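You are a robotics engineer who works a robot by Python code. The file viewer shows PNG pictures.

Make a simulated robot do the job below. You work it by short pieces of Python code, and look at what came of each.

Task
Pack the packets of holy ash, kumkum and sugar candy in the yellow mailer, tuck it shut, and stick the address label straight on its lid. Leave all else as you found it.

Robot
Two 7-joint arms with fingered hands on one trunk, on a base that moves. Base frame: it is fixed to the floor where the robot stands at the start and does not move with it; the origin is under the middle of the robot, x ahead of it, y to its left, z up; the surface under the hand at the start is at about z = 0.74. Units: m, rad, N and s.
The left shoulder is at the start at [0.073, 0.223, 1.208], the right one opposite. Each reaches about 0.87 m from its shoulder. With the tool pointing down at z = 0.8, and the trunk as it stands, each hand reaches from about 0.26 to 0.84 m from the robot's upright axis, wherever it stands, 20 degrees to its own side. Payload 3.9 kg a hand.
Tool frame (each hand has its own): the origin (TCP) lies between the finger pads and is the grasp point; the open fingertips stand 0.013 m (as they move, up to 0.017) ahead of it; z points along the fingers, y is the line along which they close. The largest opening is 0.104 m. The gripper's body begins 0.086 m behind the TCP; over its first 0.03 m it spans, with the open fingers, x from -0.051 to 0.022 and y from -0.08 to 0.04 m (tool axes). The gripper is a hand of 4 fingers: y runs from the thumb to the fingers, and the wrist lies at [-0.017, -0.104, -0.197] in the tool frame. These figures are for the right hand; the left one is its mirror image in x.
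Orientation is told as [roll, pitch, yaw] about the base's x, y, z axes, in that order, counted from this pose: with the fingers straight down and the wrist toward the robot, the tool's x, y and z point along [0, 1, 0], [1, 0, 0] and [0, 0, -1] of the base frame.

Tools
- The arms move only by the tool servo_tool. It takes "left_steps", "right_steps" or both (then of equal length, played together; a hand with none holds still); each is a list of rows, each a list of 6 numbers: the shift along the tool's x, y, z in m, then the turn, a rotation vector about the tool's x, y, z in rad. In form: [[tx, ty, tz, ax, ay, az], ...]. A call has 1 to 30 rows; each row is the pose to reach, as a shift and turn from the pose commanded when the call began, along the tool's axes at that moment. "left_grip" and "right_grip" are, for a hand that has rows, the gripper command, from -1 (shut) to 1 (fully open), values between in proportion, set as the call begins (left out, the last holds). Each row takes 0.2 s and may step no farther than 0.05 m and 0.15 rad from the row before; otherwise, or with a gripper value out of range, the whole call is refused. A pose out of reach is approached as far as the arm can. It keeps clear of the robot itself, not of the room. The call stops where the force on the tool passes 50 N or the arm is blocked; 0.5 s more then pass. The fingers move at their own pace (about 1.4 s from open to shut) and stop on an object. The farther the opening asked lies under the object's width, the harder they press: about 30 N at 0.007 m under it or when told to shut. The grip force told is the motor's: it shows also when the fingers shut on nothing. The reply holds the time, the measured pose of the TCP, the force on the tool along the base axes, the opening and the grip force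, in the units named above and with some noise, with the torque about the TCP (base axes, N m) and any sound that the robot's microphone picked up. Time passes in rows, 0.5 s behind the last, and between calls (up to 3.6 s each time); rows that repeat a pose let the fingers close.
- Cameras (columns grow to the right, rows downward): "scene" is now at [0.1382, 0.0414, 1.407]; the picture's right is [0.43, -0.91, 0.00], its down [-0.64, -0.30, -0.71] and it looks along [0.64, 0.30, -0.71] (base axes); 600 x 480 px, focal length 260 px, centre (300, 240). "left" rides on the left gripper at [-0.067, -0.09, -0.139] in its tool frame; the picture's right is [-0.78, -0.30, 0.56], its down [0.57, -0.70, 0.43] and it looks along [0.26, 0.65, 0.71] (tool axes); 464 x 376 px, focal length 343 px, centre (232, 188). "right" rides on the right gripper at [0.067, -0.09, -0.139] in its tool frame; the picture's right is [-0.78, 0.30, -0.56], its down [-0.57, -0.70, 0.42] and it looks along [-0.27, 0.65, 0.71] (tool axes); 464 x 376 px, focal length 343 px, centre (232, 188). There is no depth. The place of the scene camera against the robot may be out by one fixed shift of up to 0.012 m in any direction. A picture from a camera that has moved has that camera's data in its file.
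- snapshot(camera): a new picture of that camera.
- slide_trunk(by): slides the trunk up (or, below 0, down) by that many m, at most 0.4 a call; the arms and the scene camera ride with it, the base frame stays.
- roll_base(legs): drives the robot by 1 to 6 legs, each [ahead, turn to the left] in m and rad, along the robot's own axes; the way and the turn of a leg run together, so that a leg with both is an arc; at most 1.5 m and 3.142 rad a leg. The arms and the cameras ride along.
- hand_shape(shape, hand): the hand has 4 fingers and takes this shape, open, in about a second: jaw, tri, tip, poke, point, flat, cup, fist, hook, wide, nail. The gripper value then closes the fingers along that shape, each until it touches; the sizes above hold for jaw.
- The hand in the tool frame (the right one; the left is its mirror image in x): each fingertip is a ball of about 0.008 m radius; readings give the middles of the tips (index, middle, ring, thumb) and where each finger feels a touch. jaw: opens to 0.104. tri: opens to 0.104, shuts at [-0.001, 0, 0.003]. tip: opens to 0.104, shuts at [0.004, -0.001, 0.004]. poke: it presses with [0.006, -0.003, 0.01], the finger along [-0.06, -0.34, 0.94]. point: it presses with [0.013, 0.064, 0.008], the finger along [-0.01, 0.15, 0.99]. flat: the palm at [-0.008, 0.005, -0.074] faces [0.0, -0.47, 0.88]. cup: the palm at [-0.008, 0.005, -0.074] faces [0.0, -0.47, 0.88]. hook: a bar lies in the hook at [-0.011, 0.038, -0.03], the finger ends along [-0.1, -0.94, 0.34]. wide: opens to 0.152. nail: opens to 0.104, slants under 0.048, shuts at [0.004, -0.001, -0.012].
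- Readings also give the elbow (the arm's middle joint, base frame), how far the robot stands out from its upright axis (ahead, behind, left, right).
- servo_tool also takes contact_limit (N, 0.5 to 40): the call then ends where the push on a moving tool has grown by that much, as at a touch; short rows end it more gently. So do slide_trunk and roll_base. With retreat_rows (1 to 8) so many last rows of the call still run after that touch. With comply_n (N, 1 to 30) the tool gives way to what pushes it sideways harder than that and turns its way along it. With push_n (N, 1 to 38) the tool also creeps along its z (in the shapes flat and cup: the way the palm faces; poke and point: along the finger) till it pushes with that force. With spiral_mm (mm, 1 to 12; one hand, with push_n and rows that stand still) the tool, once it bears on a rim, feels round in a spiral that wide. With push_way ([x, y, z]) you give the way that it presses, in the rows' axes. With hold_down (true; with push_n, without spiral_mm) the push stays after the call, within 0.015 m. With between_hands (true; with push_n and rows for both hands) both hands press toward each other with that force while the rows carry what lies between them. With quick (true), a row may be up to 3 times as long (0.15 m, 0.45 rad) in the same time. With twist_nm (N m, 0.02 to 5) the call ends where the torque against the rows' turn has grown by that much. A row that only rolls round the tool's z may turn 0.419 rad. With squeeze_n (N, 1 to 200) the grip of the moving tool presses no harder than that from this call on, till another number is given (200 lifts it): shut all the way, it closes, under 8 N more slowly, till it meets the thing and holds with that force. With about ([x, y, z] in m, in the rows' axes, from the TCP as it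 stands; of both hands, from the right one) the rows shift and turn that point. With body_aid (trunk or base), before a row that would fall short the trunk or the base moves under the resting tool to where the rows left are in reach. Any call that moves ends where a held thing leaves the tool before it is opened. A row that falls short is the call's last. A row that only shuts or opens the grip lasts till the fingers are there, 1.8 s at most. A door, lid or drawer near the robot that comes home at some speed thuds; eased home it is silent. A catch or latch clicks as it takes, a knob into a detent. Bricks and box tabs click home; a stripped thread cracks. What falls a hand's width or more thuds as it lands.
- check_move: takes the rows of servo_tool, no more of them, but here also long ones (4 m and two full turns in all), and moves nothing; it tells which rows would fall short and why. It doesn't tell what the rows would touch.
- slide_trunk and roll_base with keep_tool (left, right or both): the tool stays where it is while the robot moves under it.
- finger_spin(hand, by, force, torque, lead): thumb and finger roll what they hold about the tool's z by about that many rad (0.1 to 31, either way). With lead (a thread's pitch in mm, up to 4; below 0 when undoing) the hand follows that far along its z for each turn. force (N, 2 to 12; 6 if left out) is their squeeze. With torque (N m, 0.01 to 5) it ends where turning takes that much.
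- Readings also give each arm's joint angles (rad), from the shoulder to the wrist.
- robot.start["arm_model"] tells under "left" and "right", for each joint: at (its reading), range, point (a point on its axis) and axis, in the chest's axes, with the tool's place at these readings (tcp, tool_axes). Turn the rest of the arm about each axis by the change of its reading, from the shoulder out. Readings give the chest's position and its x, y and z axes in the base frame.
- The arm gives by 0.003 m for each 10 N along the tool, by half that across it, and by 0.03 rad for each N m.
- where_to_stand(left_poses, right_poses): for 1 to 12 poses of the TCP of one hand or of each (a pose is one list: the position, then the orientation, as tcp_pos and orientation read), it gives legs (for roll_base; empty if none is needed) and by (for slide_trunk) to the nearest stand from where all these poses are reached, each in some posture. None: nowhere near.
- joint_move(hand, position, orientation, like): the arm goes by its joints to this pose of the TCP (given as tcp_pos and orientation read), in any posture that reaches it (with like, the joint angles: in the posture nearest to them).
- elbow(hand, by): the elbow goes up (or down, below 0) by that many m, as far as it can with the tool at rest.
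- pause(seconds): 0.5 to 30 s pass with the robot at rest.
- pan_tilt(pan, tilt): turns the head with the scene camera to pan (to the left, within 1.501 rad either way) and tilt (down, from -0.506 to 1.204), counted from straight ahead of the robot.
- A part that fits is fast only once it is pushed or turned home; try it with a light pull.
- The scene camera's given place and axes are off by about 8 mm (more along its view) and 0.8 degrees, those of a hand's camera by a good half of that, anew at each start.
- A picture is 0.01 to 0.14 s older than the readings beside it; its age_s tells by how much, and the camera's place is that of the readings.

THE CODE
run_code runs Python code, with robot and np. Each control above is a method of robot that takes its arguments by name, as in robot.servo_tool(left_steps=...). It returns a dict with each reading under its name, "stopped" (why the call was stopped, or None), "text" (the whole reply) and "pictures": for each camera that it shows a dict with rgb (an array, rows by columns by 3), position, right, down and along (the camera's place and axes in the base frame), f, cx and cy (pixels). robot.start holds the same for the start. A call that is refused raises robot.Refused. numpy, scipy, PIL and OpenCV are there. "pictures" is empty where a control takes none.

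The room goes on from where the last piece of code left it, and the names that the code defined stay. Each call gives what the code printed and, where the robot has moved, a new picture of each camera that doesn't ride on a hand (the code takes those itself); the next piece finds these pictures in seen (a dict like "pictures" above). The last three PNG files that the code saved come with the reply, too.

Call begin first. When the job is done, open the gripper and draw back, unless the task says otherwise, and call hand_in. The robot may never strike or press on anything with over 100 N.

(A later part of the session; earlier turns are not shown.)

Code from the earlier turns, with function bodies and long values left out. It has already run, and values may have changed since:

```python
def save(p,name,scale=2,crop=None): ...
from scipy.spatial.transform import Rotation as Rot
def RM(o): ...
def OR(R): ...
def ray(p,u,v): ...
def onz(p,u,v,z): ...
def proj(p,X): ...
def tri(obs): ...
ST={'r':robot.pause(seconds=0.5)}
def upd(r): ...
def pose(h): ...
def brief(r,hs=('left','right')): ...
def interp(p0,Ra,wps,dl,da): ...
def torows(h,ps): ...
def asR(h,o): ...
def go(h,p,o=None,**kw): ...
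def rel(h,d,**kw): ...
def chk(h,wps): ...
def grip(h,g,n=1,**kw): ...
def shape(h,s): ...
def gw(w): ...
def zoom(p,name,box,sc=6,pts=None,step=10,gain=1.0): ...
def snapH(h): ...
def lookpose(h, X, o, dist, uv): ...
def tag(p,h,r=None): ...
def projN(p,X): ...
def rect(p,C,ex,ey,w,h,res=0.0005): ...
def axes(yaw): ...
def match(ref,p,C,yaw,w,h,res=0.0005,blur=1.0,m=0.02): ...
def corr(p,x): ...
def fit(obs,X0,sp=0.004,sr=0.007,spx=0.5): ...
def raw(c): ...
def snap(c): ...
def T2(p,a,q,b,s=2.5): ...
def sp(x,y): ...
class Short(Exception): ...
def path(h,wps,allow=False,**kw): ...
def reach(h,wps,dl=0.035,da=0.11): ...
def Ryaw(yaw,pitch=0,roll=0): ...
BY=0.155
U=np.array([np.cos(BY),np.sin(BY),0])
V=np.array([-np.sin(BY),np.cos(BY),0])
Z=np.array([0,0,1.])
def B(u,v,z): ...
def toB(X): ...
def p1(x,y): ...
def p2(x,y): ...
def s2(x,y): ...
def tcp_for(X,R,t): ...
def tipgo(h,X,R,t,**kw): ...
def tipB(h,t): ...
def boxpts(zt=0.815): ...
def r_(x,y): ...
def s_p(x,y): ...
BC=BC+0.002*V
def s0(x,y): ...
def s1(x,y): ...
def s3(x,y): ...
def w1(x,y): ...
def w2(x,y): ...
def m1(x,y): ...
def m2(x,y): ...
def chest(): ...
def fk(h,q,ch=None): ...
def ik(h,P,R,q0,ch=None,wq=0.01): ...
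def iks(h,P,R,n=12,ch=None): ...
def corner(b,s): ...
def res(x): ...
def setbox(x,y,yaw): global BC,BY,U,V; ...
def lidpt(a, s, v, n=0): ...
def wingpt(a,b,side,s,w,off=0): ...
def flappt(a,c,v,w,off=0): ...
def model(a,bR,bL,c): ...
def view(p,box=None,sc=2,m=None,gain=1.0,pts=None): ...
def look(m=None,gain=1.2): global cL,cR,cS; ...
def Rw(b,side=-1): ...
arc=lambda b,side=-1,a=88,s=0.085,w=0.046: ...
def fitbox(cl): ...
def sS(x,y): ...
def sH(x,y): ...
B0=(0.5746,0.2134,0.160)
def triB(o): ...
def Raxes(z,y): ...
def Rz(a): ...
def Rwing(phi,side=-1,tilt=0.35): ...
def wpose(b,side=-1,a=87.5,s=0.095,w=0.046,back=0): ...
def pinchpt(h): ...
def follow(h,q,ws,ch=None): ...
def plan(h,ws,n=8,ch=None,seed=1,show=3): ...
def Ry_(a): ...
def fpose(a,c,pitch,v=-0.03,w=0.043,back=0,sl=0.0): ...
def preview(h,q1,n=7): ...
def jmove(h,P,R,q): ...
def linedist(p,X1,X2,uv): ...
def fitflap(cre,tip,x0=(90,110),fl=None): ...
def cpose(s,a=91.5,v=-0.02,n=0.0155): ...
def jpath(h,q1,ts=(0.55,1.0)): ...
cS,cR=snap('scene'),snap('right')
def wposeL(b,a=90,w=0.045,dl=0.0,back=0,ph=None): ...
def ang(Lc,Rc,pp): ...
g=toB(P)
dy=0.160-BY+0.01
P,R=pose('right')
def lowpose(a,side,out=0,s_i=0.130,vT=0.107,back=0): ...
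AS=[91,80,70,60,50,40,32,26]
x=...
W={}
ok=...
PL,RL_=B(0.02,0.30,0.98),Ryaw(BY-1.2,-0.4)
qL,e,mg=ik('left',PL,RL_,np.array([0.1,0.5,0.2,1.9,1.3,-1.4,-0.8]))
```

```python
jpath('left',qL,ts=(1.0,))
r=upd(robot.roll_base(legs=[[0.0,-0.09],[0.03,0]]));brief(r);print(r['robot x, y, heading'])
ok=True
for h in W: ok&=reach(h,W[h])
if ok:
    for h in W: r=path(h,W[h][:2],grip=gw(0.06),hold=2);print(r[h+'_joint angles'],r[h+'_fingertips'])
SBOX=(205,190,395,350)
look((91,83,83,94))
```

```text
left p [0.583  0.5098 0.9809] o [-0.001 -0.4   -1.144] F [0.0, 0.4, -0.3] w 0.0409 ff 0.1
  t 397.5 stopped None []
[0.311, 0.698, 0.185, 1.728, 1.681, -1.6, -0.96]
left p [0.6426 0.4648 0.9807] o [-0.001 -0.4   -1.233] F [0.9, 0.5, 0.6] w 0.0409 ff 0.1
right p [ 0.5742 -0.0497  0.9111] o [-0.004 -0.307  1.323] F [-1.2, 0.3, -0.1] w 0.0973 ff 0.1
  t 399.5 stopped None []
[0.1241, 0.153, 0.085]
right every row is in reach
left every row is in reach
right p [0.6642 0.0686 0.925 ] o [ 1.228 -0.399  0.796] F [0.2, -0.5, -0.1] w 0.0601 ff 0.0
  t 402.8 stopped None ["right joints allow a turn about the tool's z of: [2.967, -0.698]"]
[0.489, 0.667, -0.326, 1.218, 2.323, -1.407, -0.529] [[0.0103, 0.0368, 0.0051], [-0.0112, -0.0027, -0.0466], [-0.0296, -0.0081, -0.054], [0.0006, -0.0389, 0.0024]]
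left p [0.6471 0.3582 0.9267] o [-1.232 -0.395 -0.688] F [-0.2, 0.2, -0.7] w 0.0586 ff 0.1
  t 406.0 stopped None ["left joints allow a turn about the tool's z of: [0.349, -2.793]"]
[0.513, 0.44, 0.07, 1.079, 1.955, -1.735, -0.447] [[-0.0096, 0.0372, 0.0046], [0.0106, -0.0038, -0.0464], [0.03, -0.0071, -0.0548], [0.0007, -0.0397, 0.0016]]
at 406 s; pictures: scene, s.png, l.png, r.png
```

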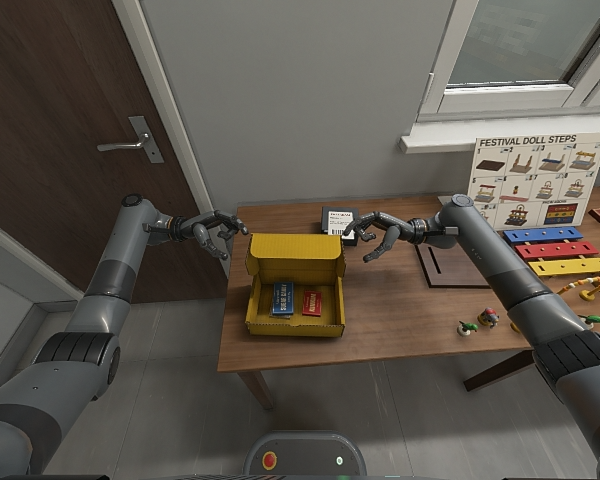

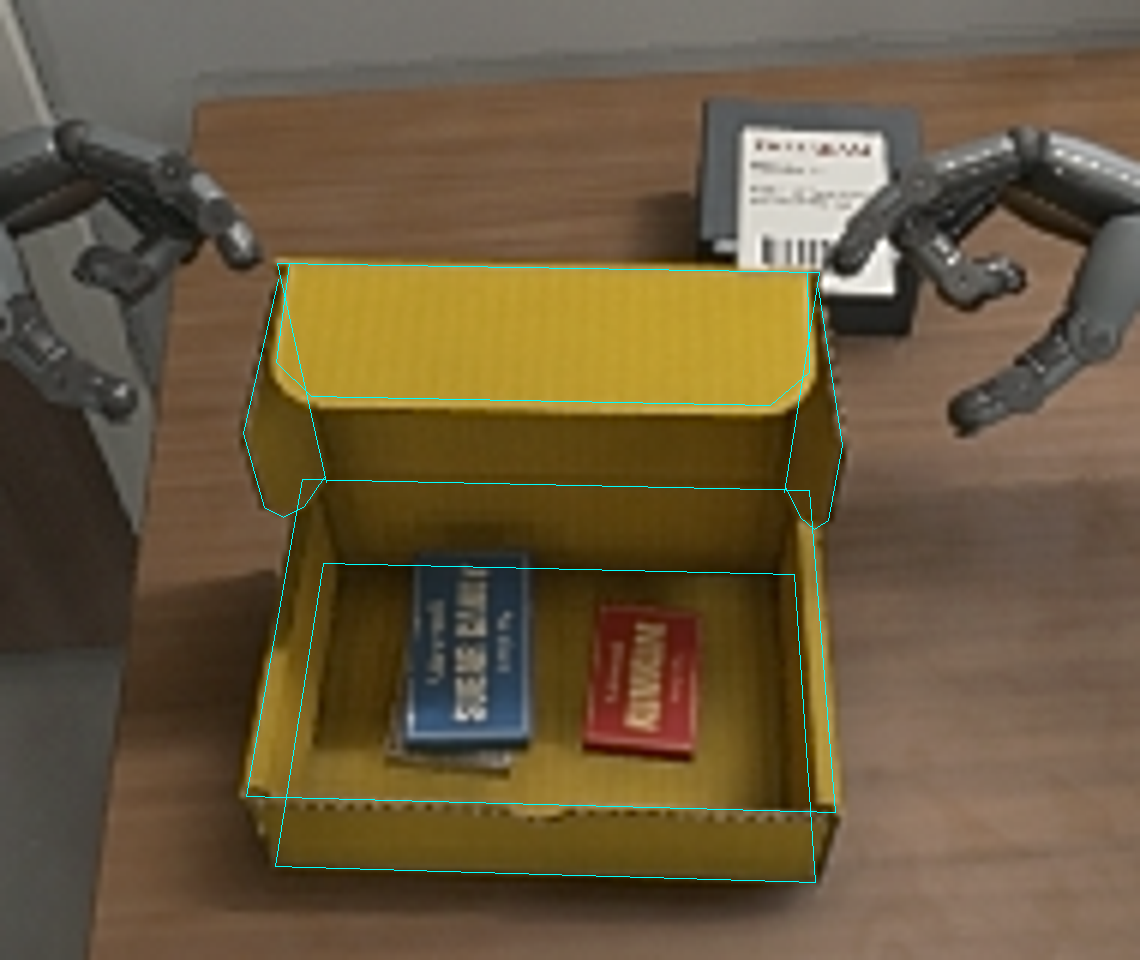

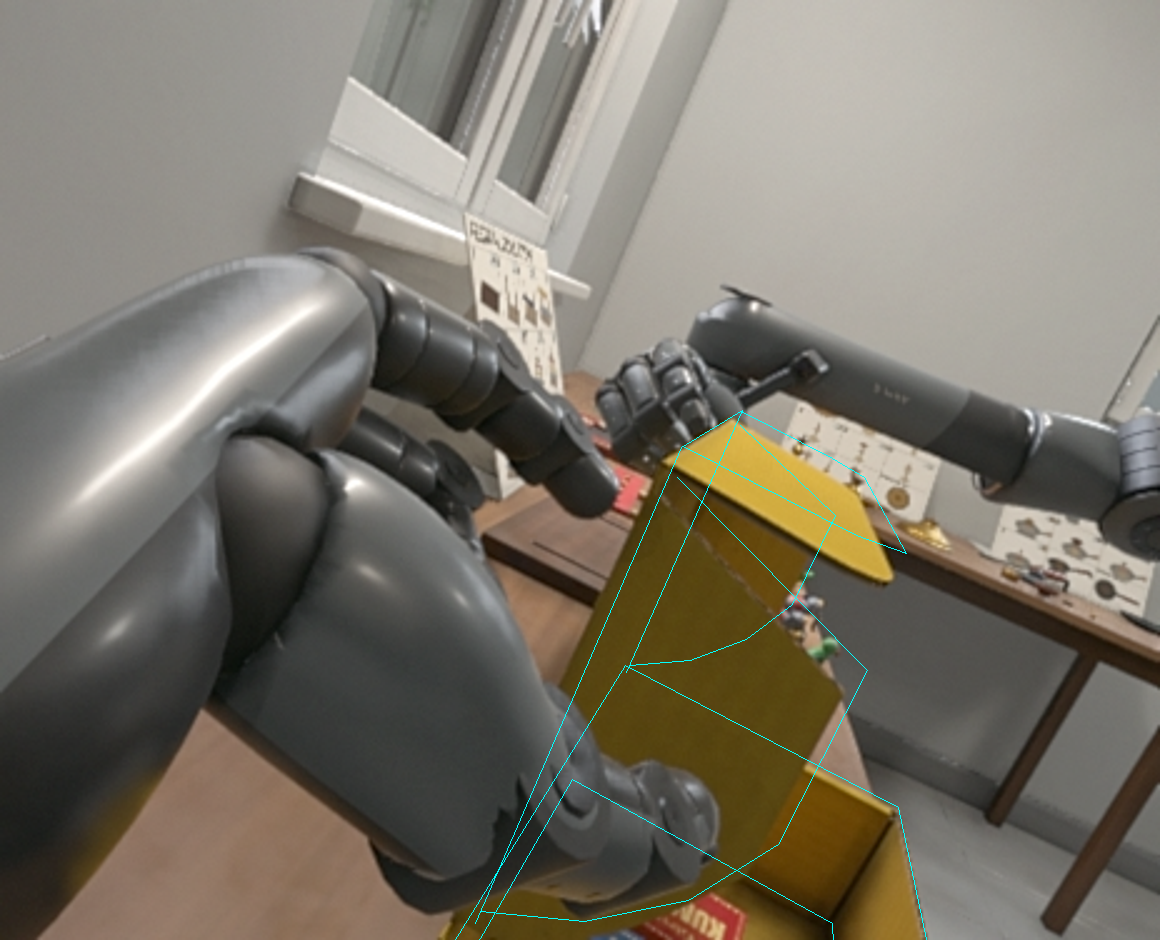

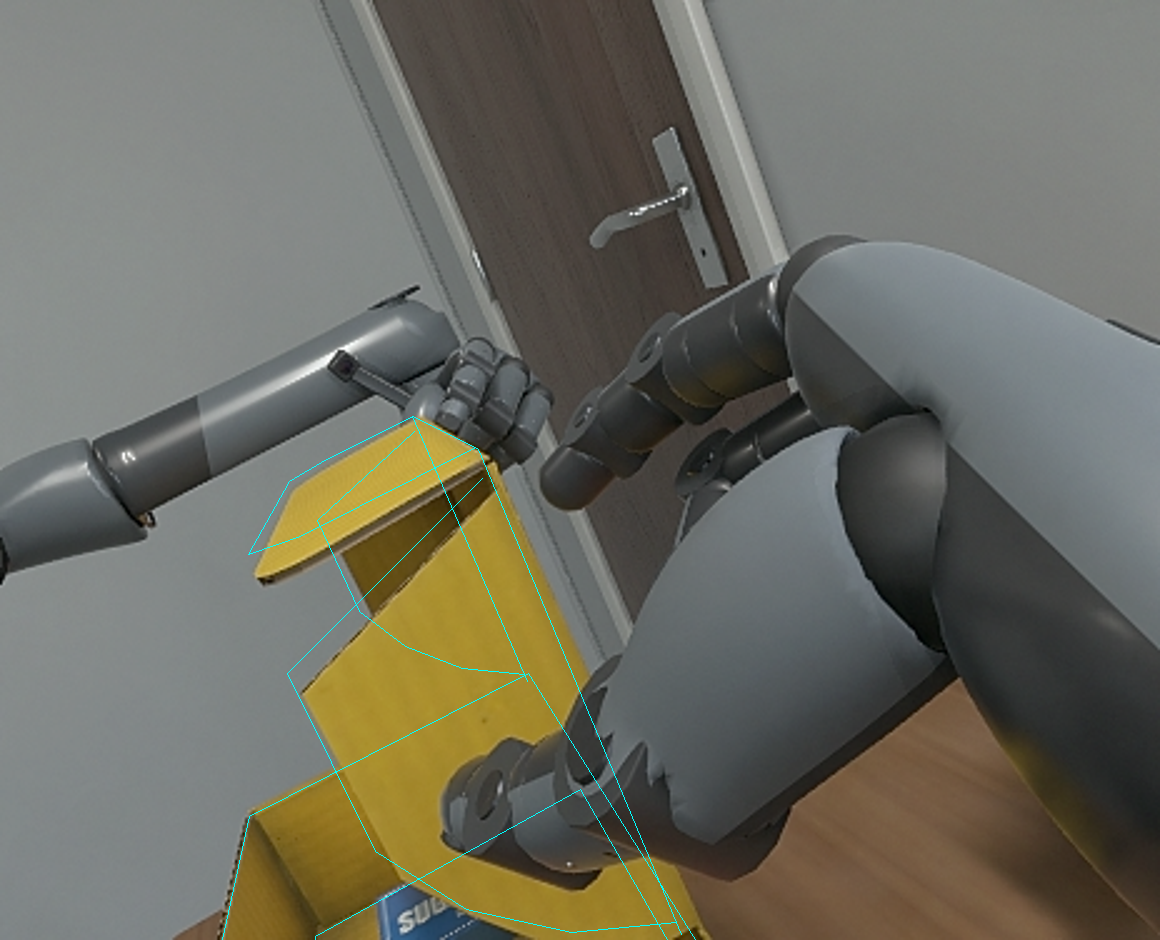

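```python
def path2(wl,wr,dl=0.008,da=0.07,hold=0,**kw):
    cur={h:pose(h) for h in('left','right')};ps={'left':[],'right':[]}
    for a,b in zip(wl,wr):
        n=1
        for h,w in(('left',a),('right',b)):
            n=max(n,len(interp(*cur[h],[w],dl,da)))
        for h,w in(('left',a),('right',b)):
            p,R=cur[h];rv=Rot.from_matrix(R.T@w[1]).as_rotvec()
            ps[h]+=[(p+(w[0]-p)*i/n,R@Rot.from_rotvec(rv*i/n).as_matrix()) for i in range(1,n+1)];cur[h]=w
    for h in ps: ps[h]+=[ps[h][-1]]*hold
    while ps['left']:
        r=upd(robot.servo_tool(left_steps=torows('left',ps['left'][:30]),right_steps=torows('right',ps['right'][:30]),**kw))
        for h in ps: ps[h]=ps[h][30:]
        if r['stopped'] or 'out of reach' in r['text']: break
    brief(r)
    if 'out of reach' in r['text'] or (r['stopped'] and 'contact_limit' not in kw): raise Short()
    return r
HU=0.0745;HZ=0.814;LL=0.1455
def both(f,args,**kw): return path2([f(*a[:1],1,*a[1:]) for a in args],[f(*a[:1],-1,*a[1:]) for a in args],**kw)
both(lowpose,[(91,0.025,0.13,0.107,0.006),(91,0,0.13,0.107,0.004)],hold=3)
both(lowpose,[(85,),(75,),(65,)],hold=3)
look((65,101,101,96))
```

```text
left p [0.6451 0.2996 0.9241] o [-1.232 -0.392 -0.679] F [0.6, 0.2, -0.7] w 0.0529 ff 4.5
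right p [0.6567 0.1245 0.9279] o [ 1.234 -0.392  0.797] F [-0.7, 0.5, 0.1] w 0.0512 ff 3.8
  t 408.9 stopped None ["left joints allow a turn about the tool's z of: [0.524, -2.793]", "right joints allow a turn about the tool's z of: [2.967, -0.698]", 'left_touch: [[-0.0131, 0.026, 0.0082], -, -, [0.0007, -0.0299, 0.0087]]', 'right_touch: [[0.0133, 0.0258, 0.0077], -, -, [-0.0016, -0.0286, 0.0079]]']
left p [0.5948 0.2953 0.9105] o [-0.834 -0.702 -0.898] F [1.0, 1.1, 1.2] w 0.0447 ff 0.8
right p [0.6011 0.1236 0.9096] o [ 0.832 -0.704  1.015] F [0.3, -1.2, 1.0] w 0.0482 ff 0.5
  t 411.5 stopped None ["left joints allow a turn about the tool's z of: [1.222, -4.189]", "right joints allow a turn about the tool's z of: [4.014, -2.269]", 'left_touch: [[-0.0123, 0.0232, 0.0082], -, -, [0.0009, -0.0276, 0.0073]]', 'right_touch: [[0.0132, 0.0258, 0.008], -, -, [-0.0012, -0.0272, 0.0065]]']
at 412 s; pictures: scene, s.png, l.png, r.png
```

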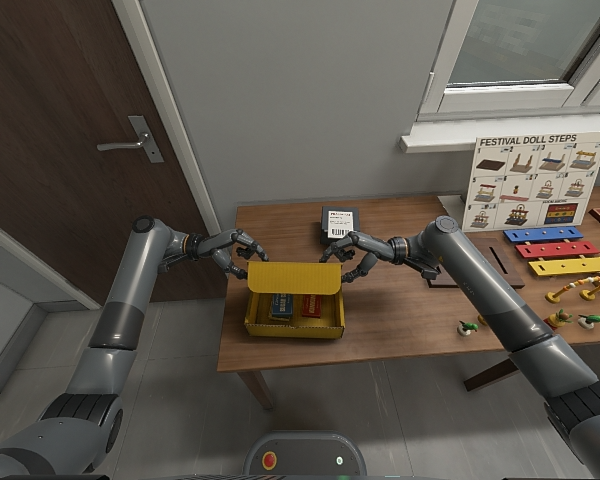

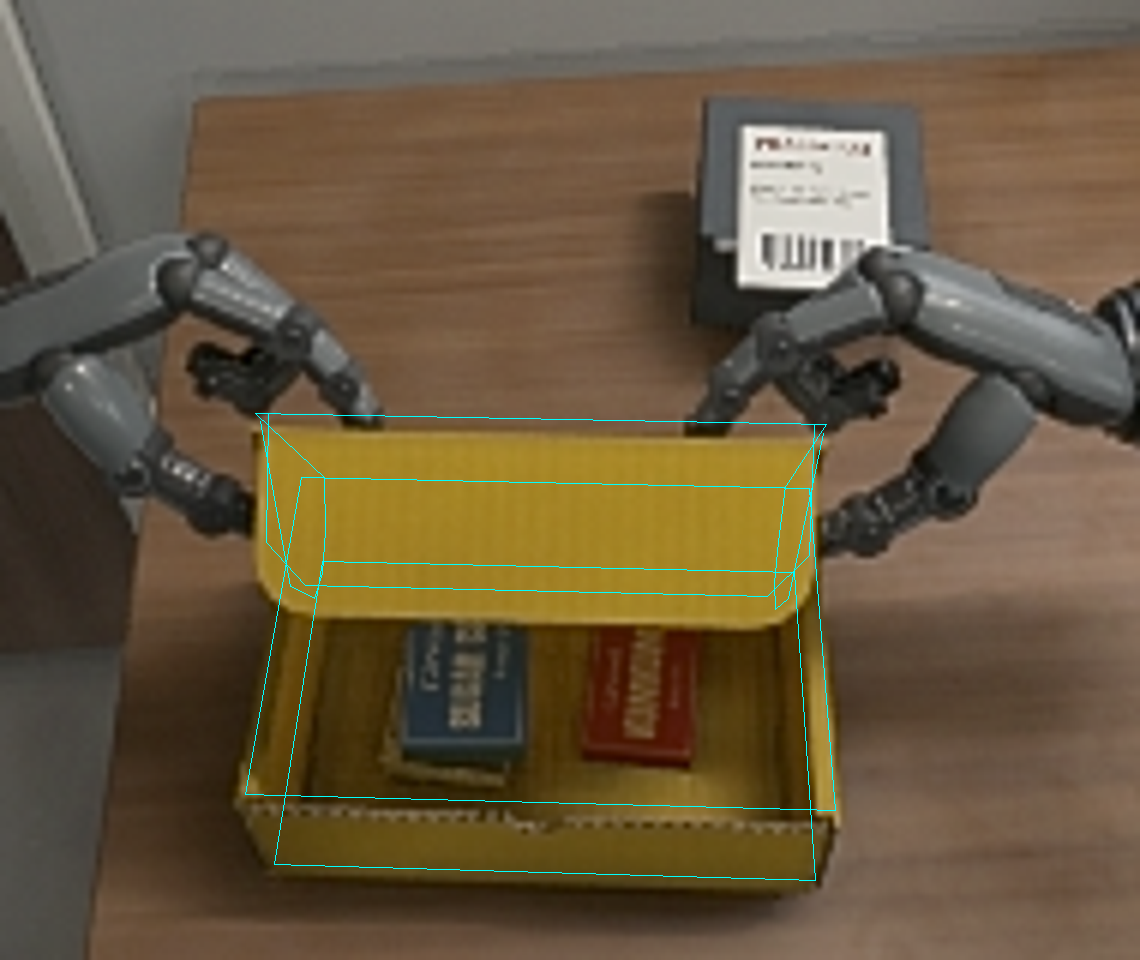

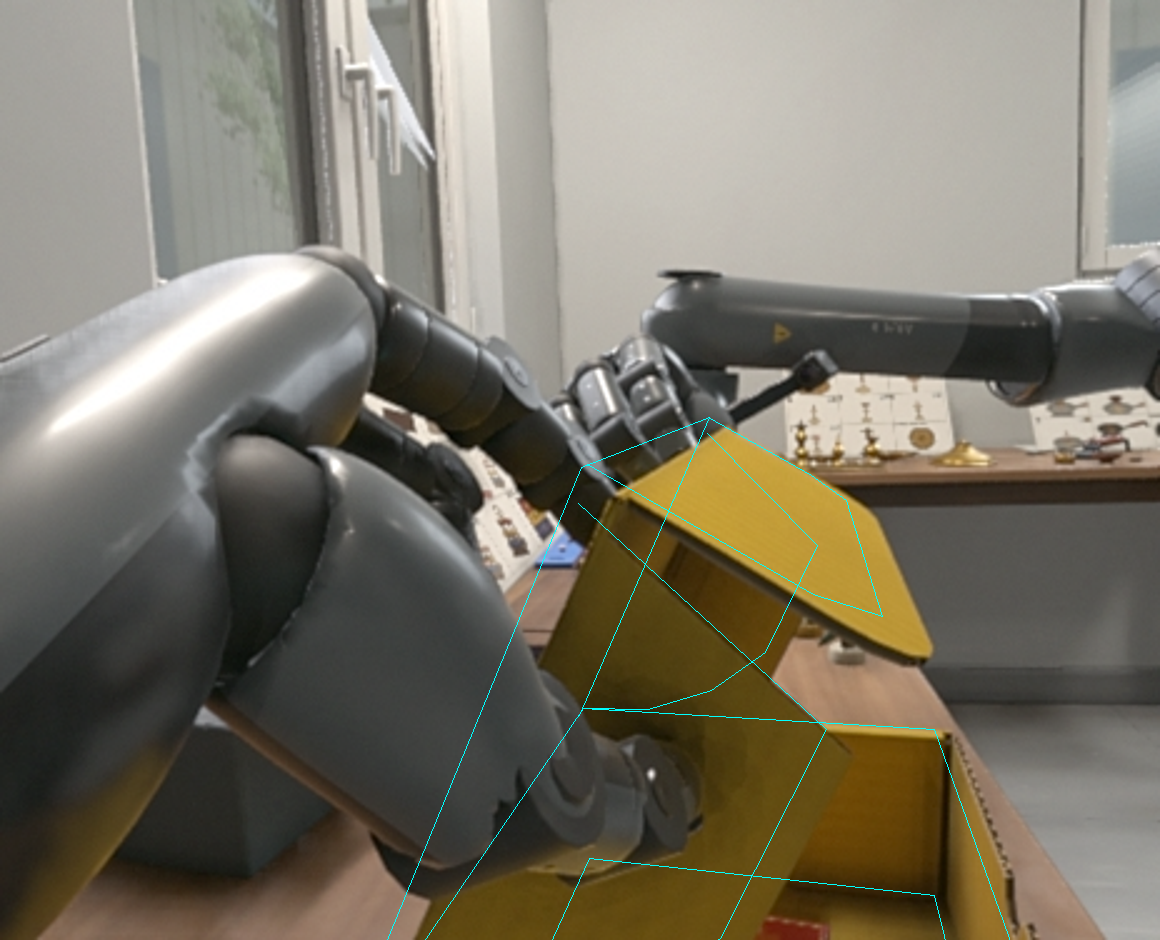

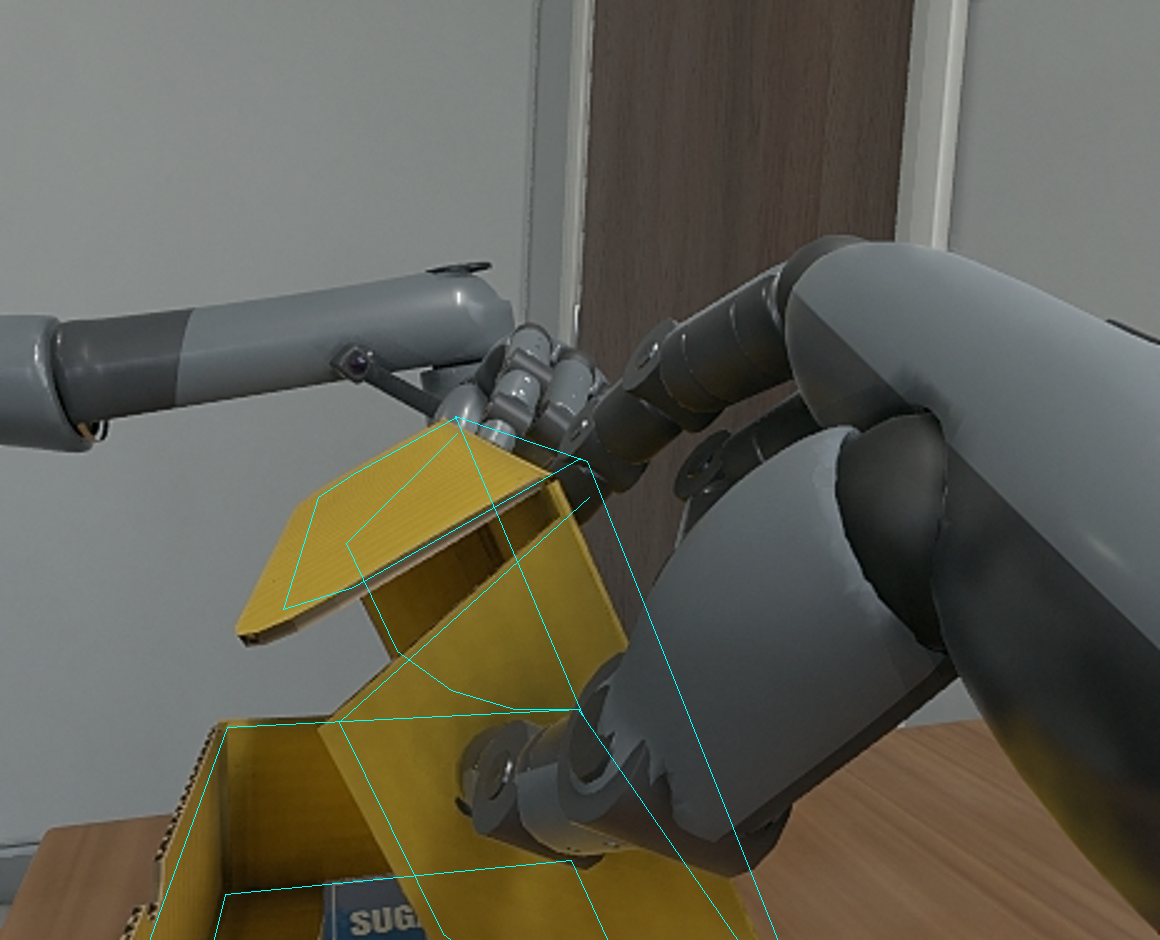

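```python
print(ST['r']['left_fingertips'],ST['r']['right_fingertips'])
setbox(*(BC-0.004*U+0.001*V)[:2],BY+0.005)
both(lowpose,[(58,),(50,)],hold=3)
both(lowpose,[(43,),(37,)],hold=3)
print(ST['r']['left_fingertips'],ST['r']['right_fingertips'])
look((36,101,101,96))
```

```text
[[-0.0092, 0.0282, 0.0044], [0.011, -0.0025, -0.0476], [0.0303, -0.0069, -0.0549], [0.0004, -0.033, 0.0033]] [[0.0093, 0.0316, 0.004], [-0.0112, -0.0031, -0.047], [-0.0308, -0.0056, -0.056], [0.0005, -0.0339, 0.0036]]
left p [0.5653 0.2952 0.8937] o [-0.517 -0.833 -1.114] F [0.8, 1.5, 1.7] w 0.045 ff 0.2
right p [0.5787 0.124  0.8928] o [ 0.512 -0.824  1.235] F [0.3, -1.8, 0.9] w 0.0476 ff 1.1
  t 413.4 stopped None ["left joints allow a turn about the tool's z of: [2.094, -3.665]", "right joints allow a turn about the tool's z of: [0.873, -2.269]", 'left_touch: [[-0.0119, 0.0233, 0.0076], -, -, [0.0009, -0.0269, 0.0069]]', 'right_touch: [[0.013, 0.0247, 0.0085], -, -, [-0.0008, -0.0272, 0.0068]]']
left p [0.5496 0.2927 0.8725] o [-0.175 -0.888 -1.363] F [0.0, 1.1, 0.5] w 0.045 ff 0.6
right p [0.5596 0.1216 0.874 ] o [ 0.179 -0.891  1.501] F [1.0, -1.6, 0.3] w 0.0476 ff 0.7
  t 415.1 stopped None ["left joints allow a turn about the tool's z of: [2.094, -2.793]", "right joints allow a turn about the tool's z of: [0.873, -2.269]", 'left_touch: [[-0.0128, 0.0244, 0.008], -, -, [0.0012, -0.0269, 0.0071]]', 'right_touch: [[0.0135, 0.0256, 0.0076], -, -, [-0.001, -0.0259, 0.007]]']
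[[-0.009, 0.0293, 0.0041], [0.011, -0.0025, -0.0476], [0.0303, -0.0069, -0.0549], [0.0004, -0.033, 0.0033]] [[0.0088, 0.0302, 0.0046], [-0.0112, -0.0031, -0.047], [-0.0308, -0.0056, -0.056], [0.0001, -0.0334, 0.0012]]
at 415 s; pictures: scene, s.png, l.png, r.png
```

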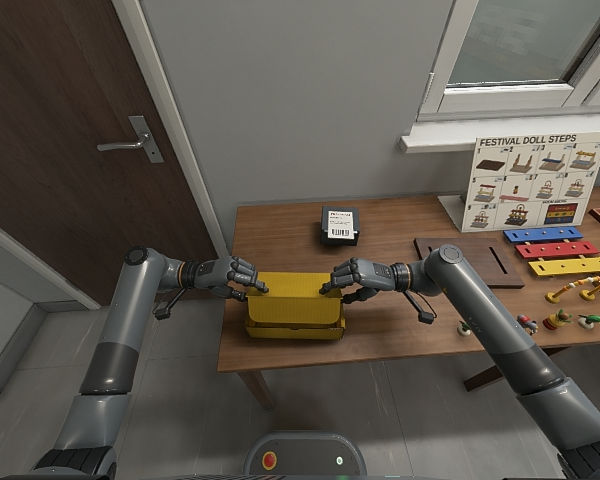

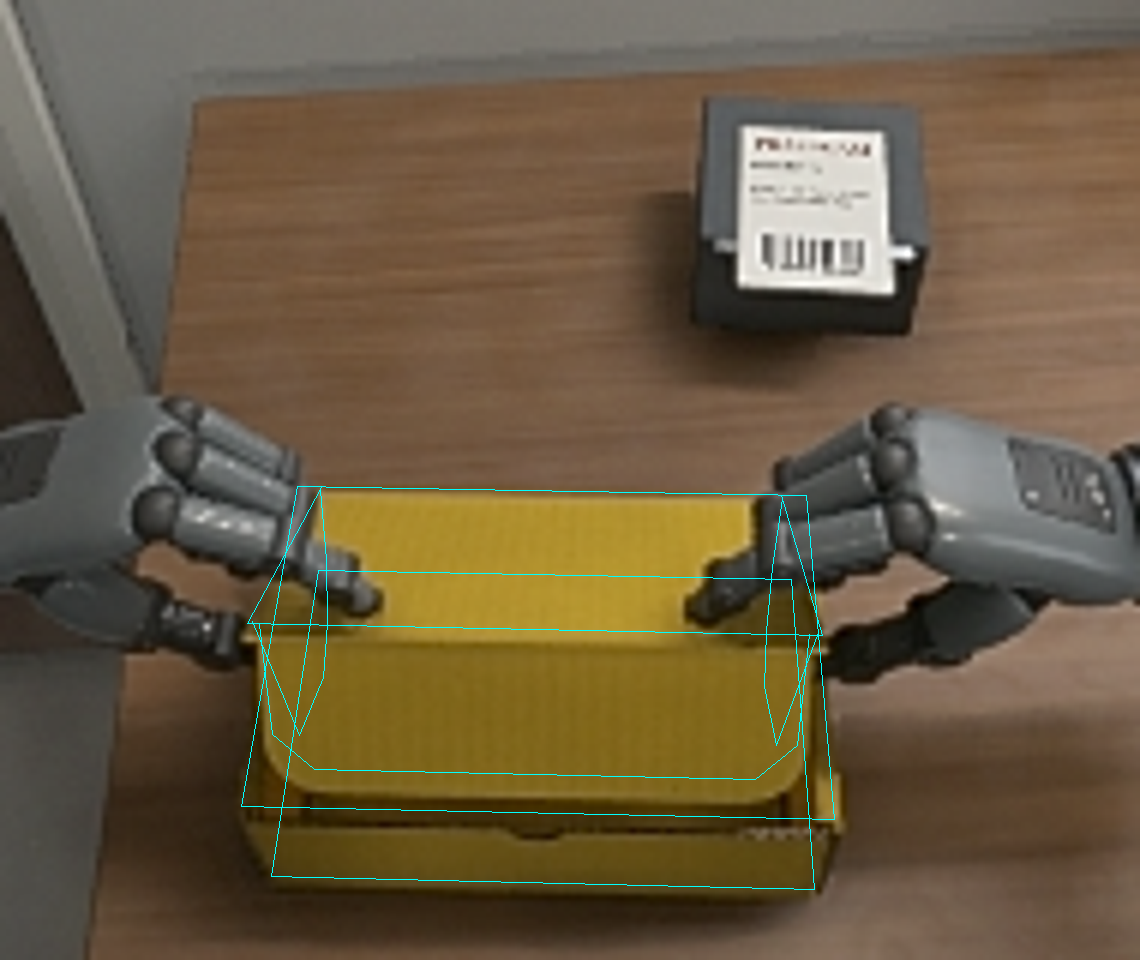

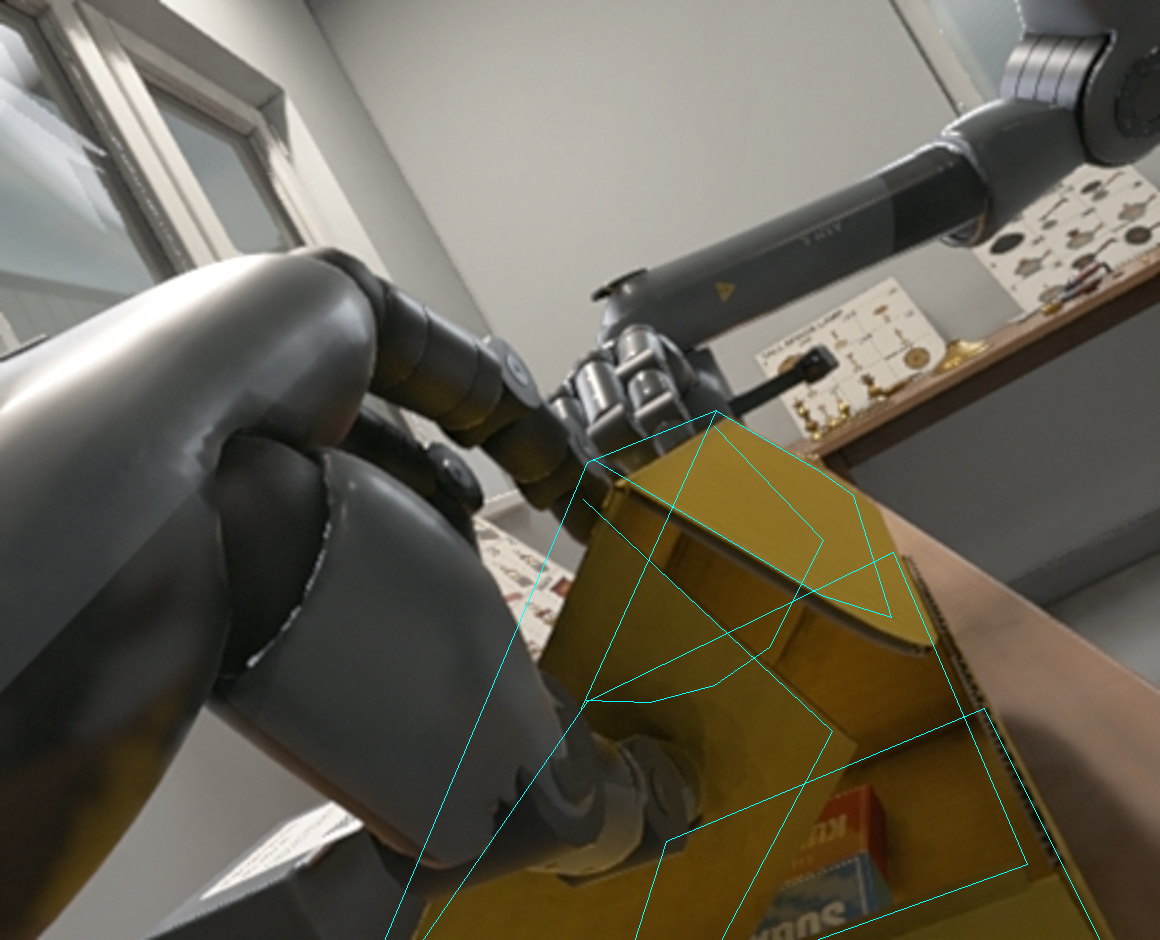

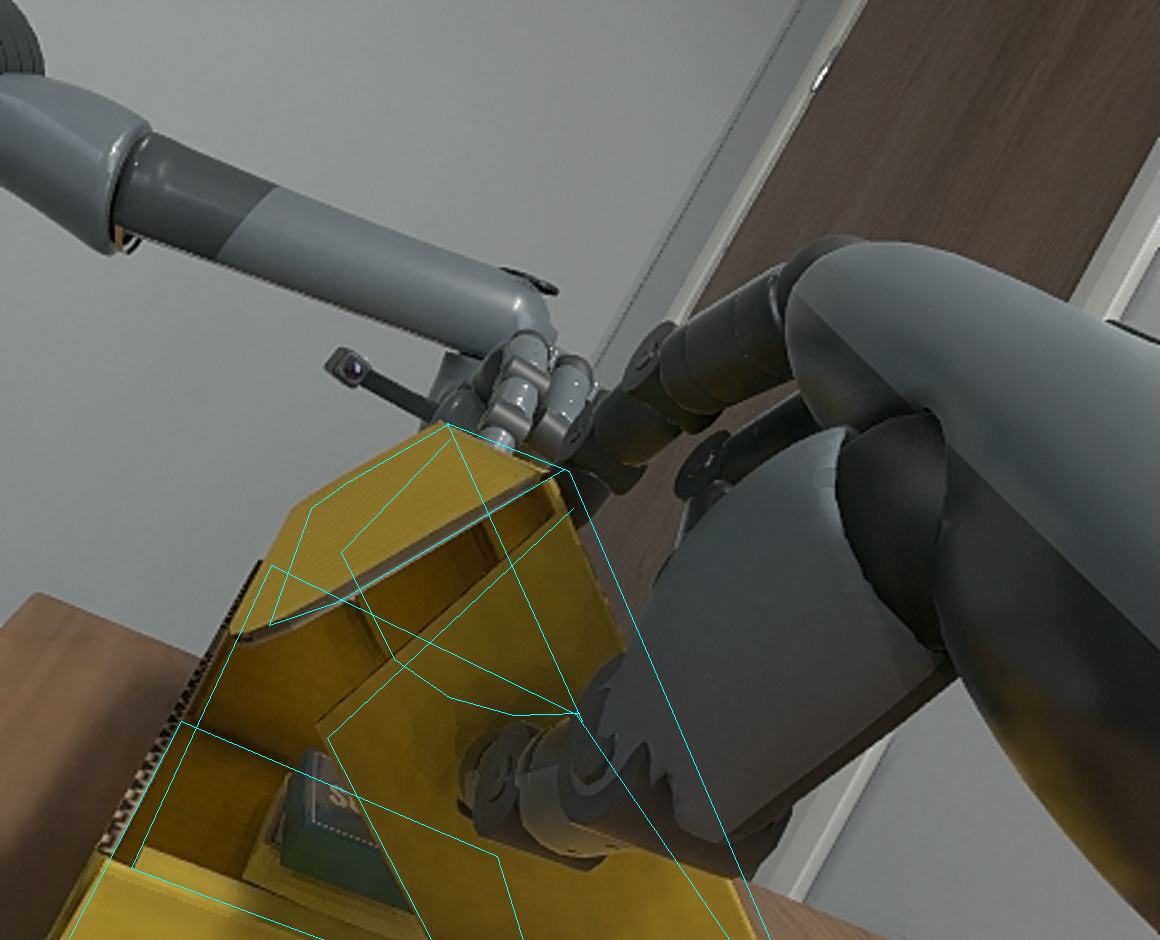

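```python
setbox(*(BC-0.004*U)[:2],BY)
look((35,100,100,95))
brief(ST['r']) if callable(brief) else None
print(BC,BY)
```

```text
left p [0.5496 0.2927 0.8725] o [-0.175 -0.888 -1.363] F [0.0, 1.1, 0.5] w 0.045 ff 0.6
right p [0.5596 0.1216 0.874 ] o [ 0.179 -0.891  1.501] F [1.0, -1.6, 0.3] w 0.0476 ff 0.7
  t 415.1 stopped None ["left joints allow a turn about the tool's z of: [2.094, -2.793]", "right joints allow a turn about the tool's z of: [0.873, -2.269]", 'left_touch: [[-0.0128, 0.0244, 0.008], -, -, [0.0012, -0.0269, 0.0071]]', 'right_touch: [[0.0135, 0.0256, 0.0076], -, -, [-0.001, -0.0259, 0.007]]']
[0.5725 0.209  0.    ] 0.062374201772518546
at 415 s; pictures: s.png, l.png, r.png
```

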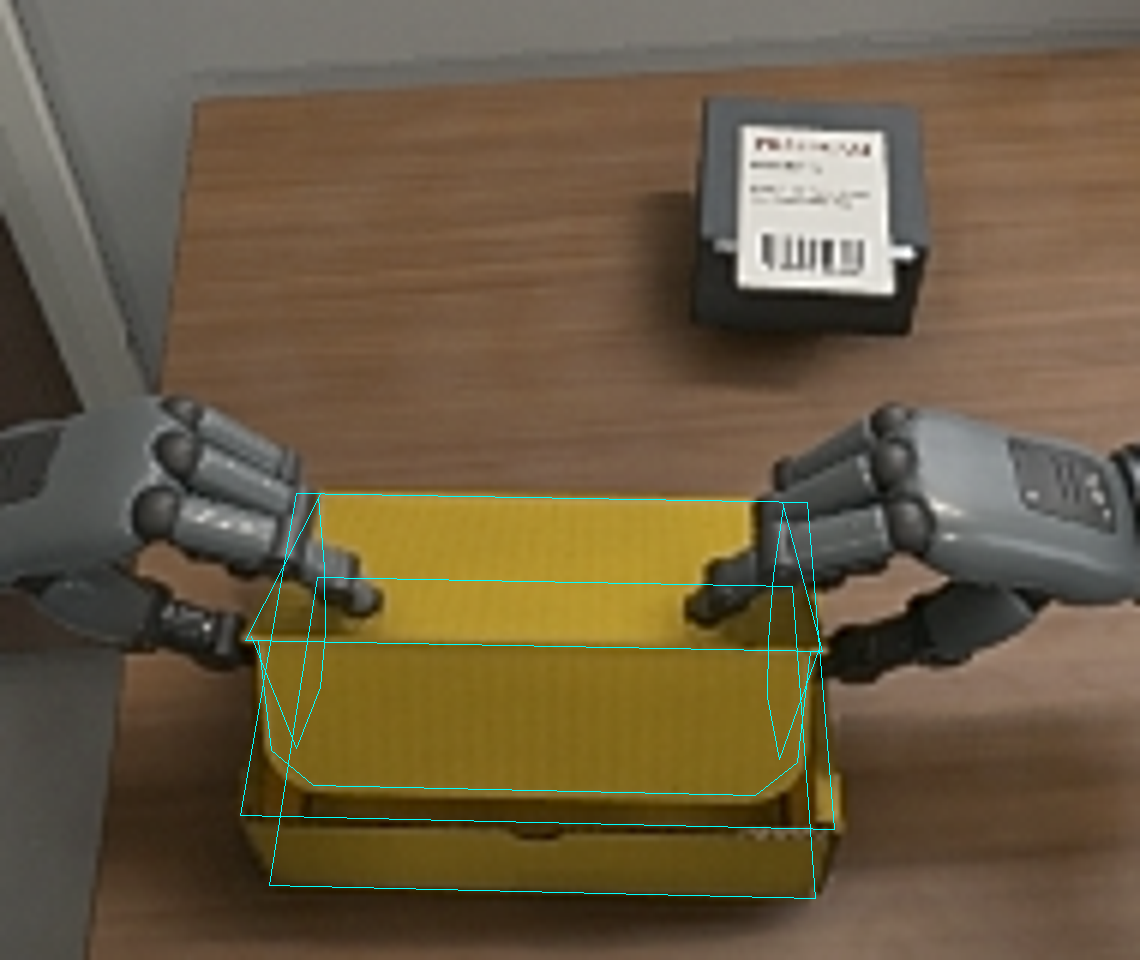

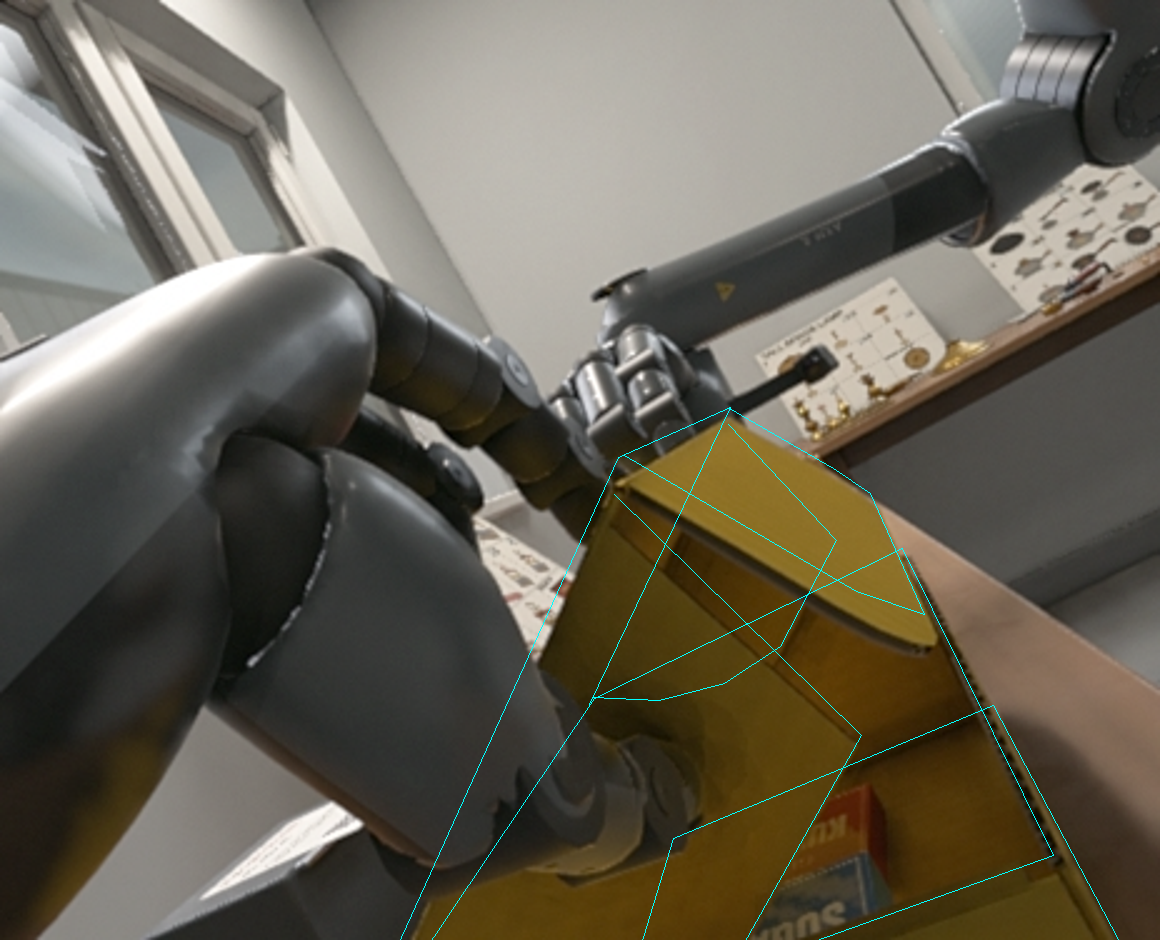

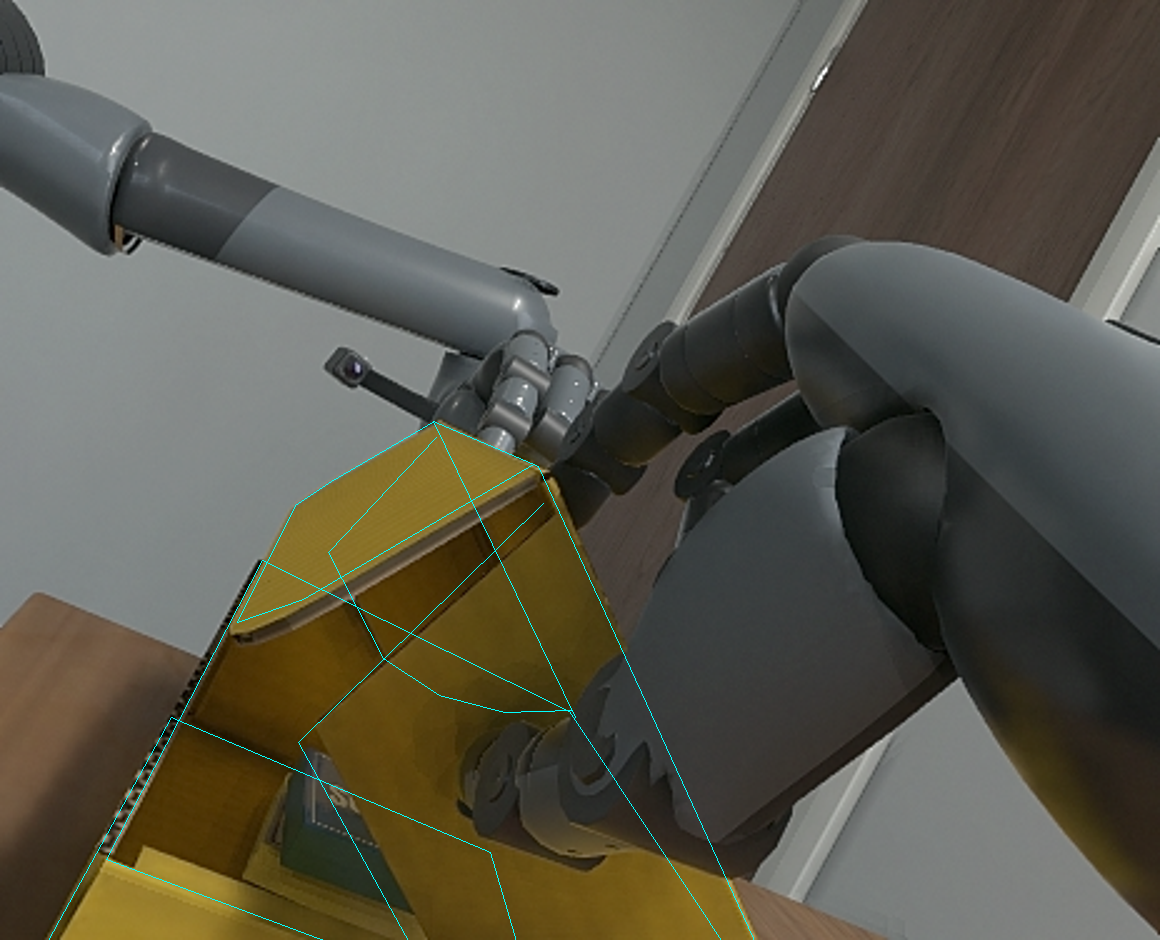

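```python
setbox(*(BC-0.002*U)[:2],BY)
both(lowpose,[(35,),(33,),(31.5,)],hold=2)
look((30,100,100,95),1.5)
```

```text
left p [0.54   0.2934 0.8639] o [-0.023 -0.899 -1.493] F [0.2, 0.8, 0.0] w 0.0448 ff 0.6
right p [0.5492 0.1229 0.8617] o [ 0.027 -0.9    1.609] F [-0.3, -1.0, 1.2] w 0.0482 ff 0.3
  t 416.3 stopped None ["left joints allow a turn about the tool's z of: [2.094, -2.967]", "right joints allow a turn about the tool's z of: [0.873, -2.269]", 'left_touch: [[-0.0118, 0.0244, 0.0085], -, -, [0.0021, -0.027, 0.0065]]', 'right_touch: [[0.0128, 0.0259, 0.008], -, -, [-0.0008, -0.0267, 0.0068]]']
at 416 s; pictures: scene, s.png, l.png, r.png
```

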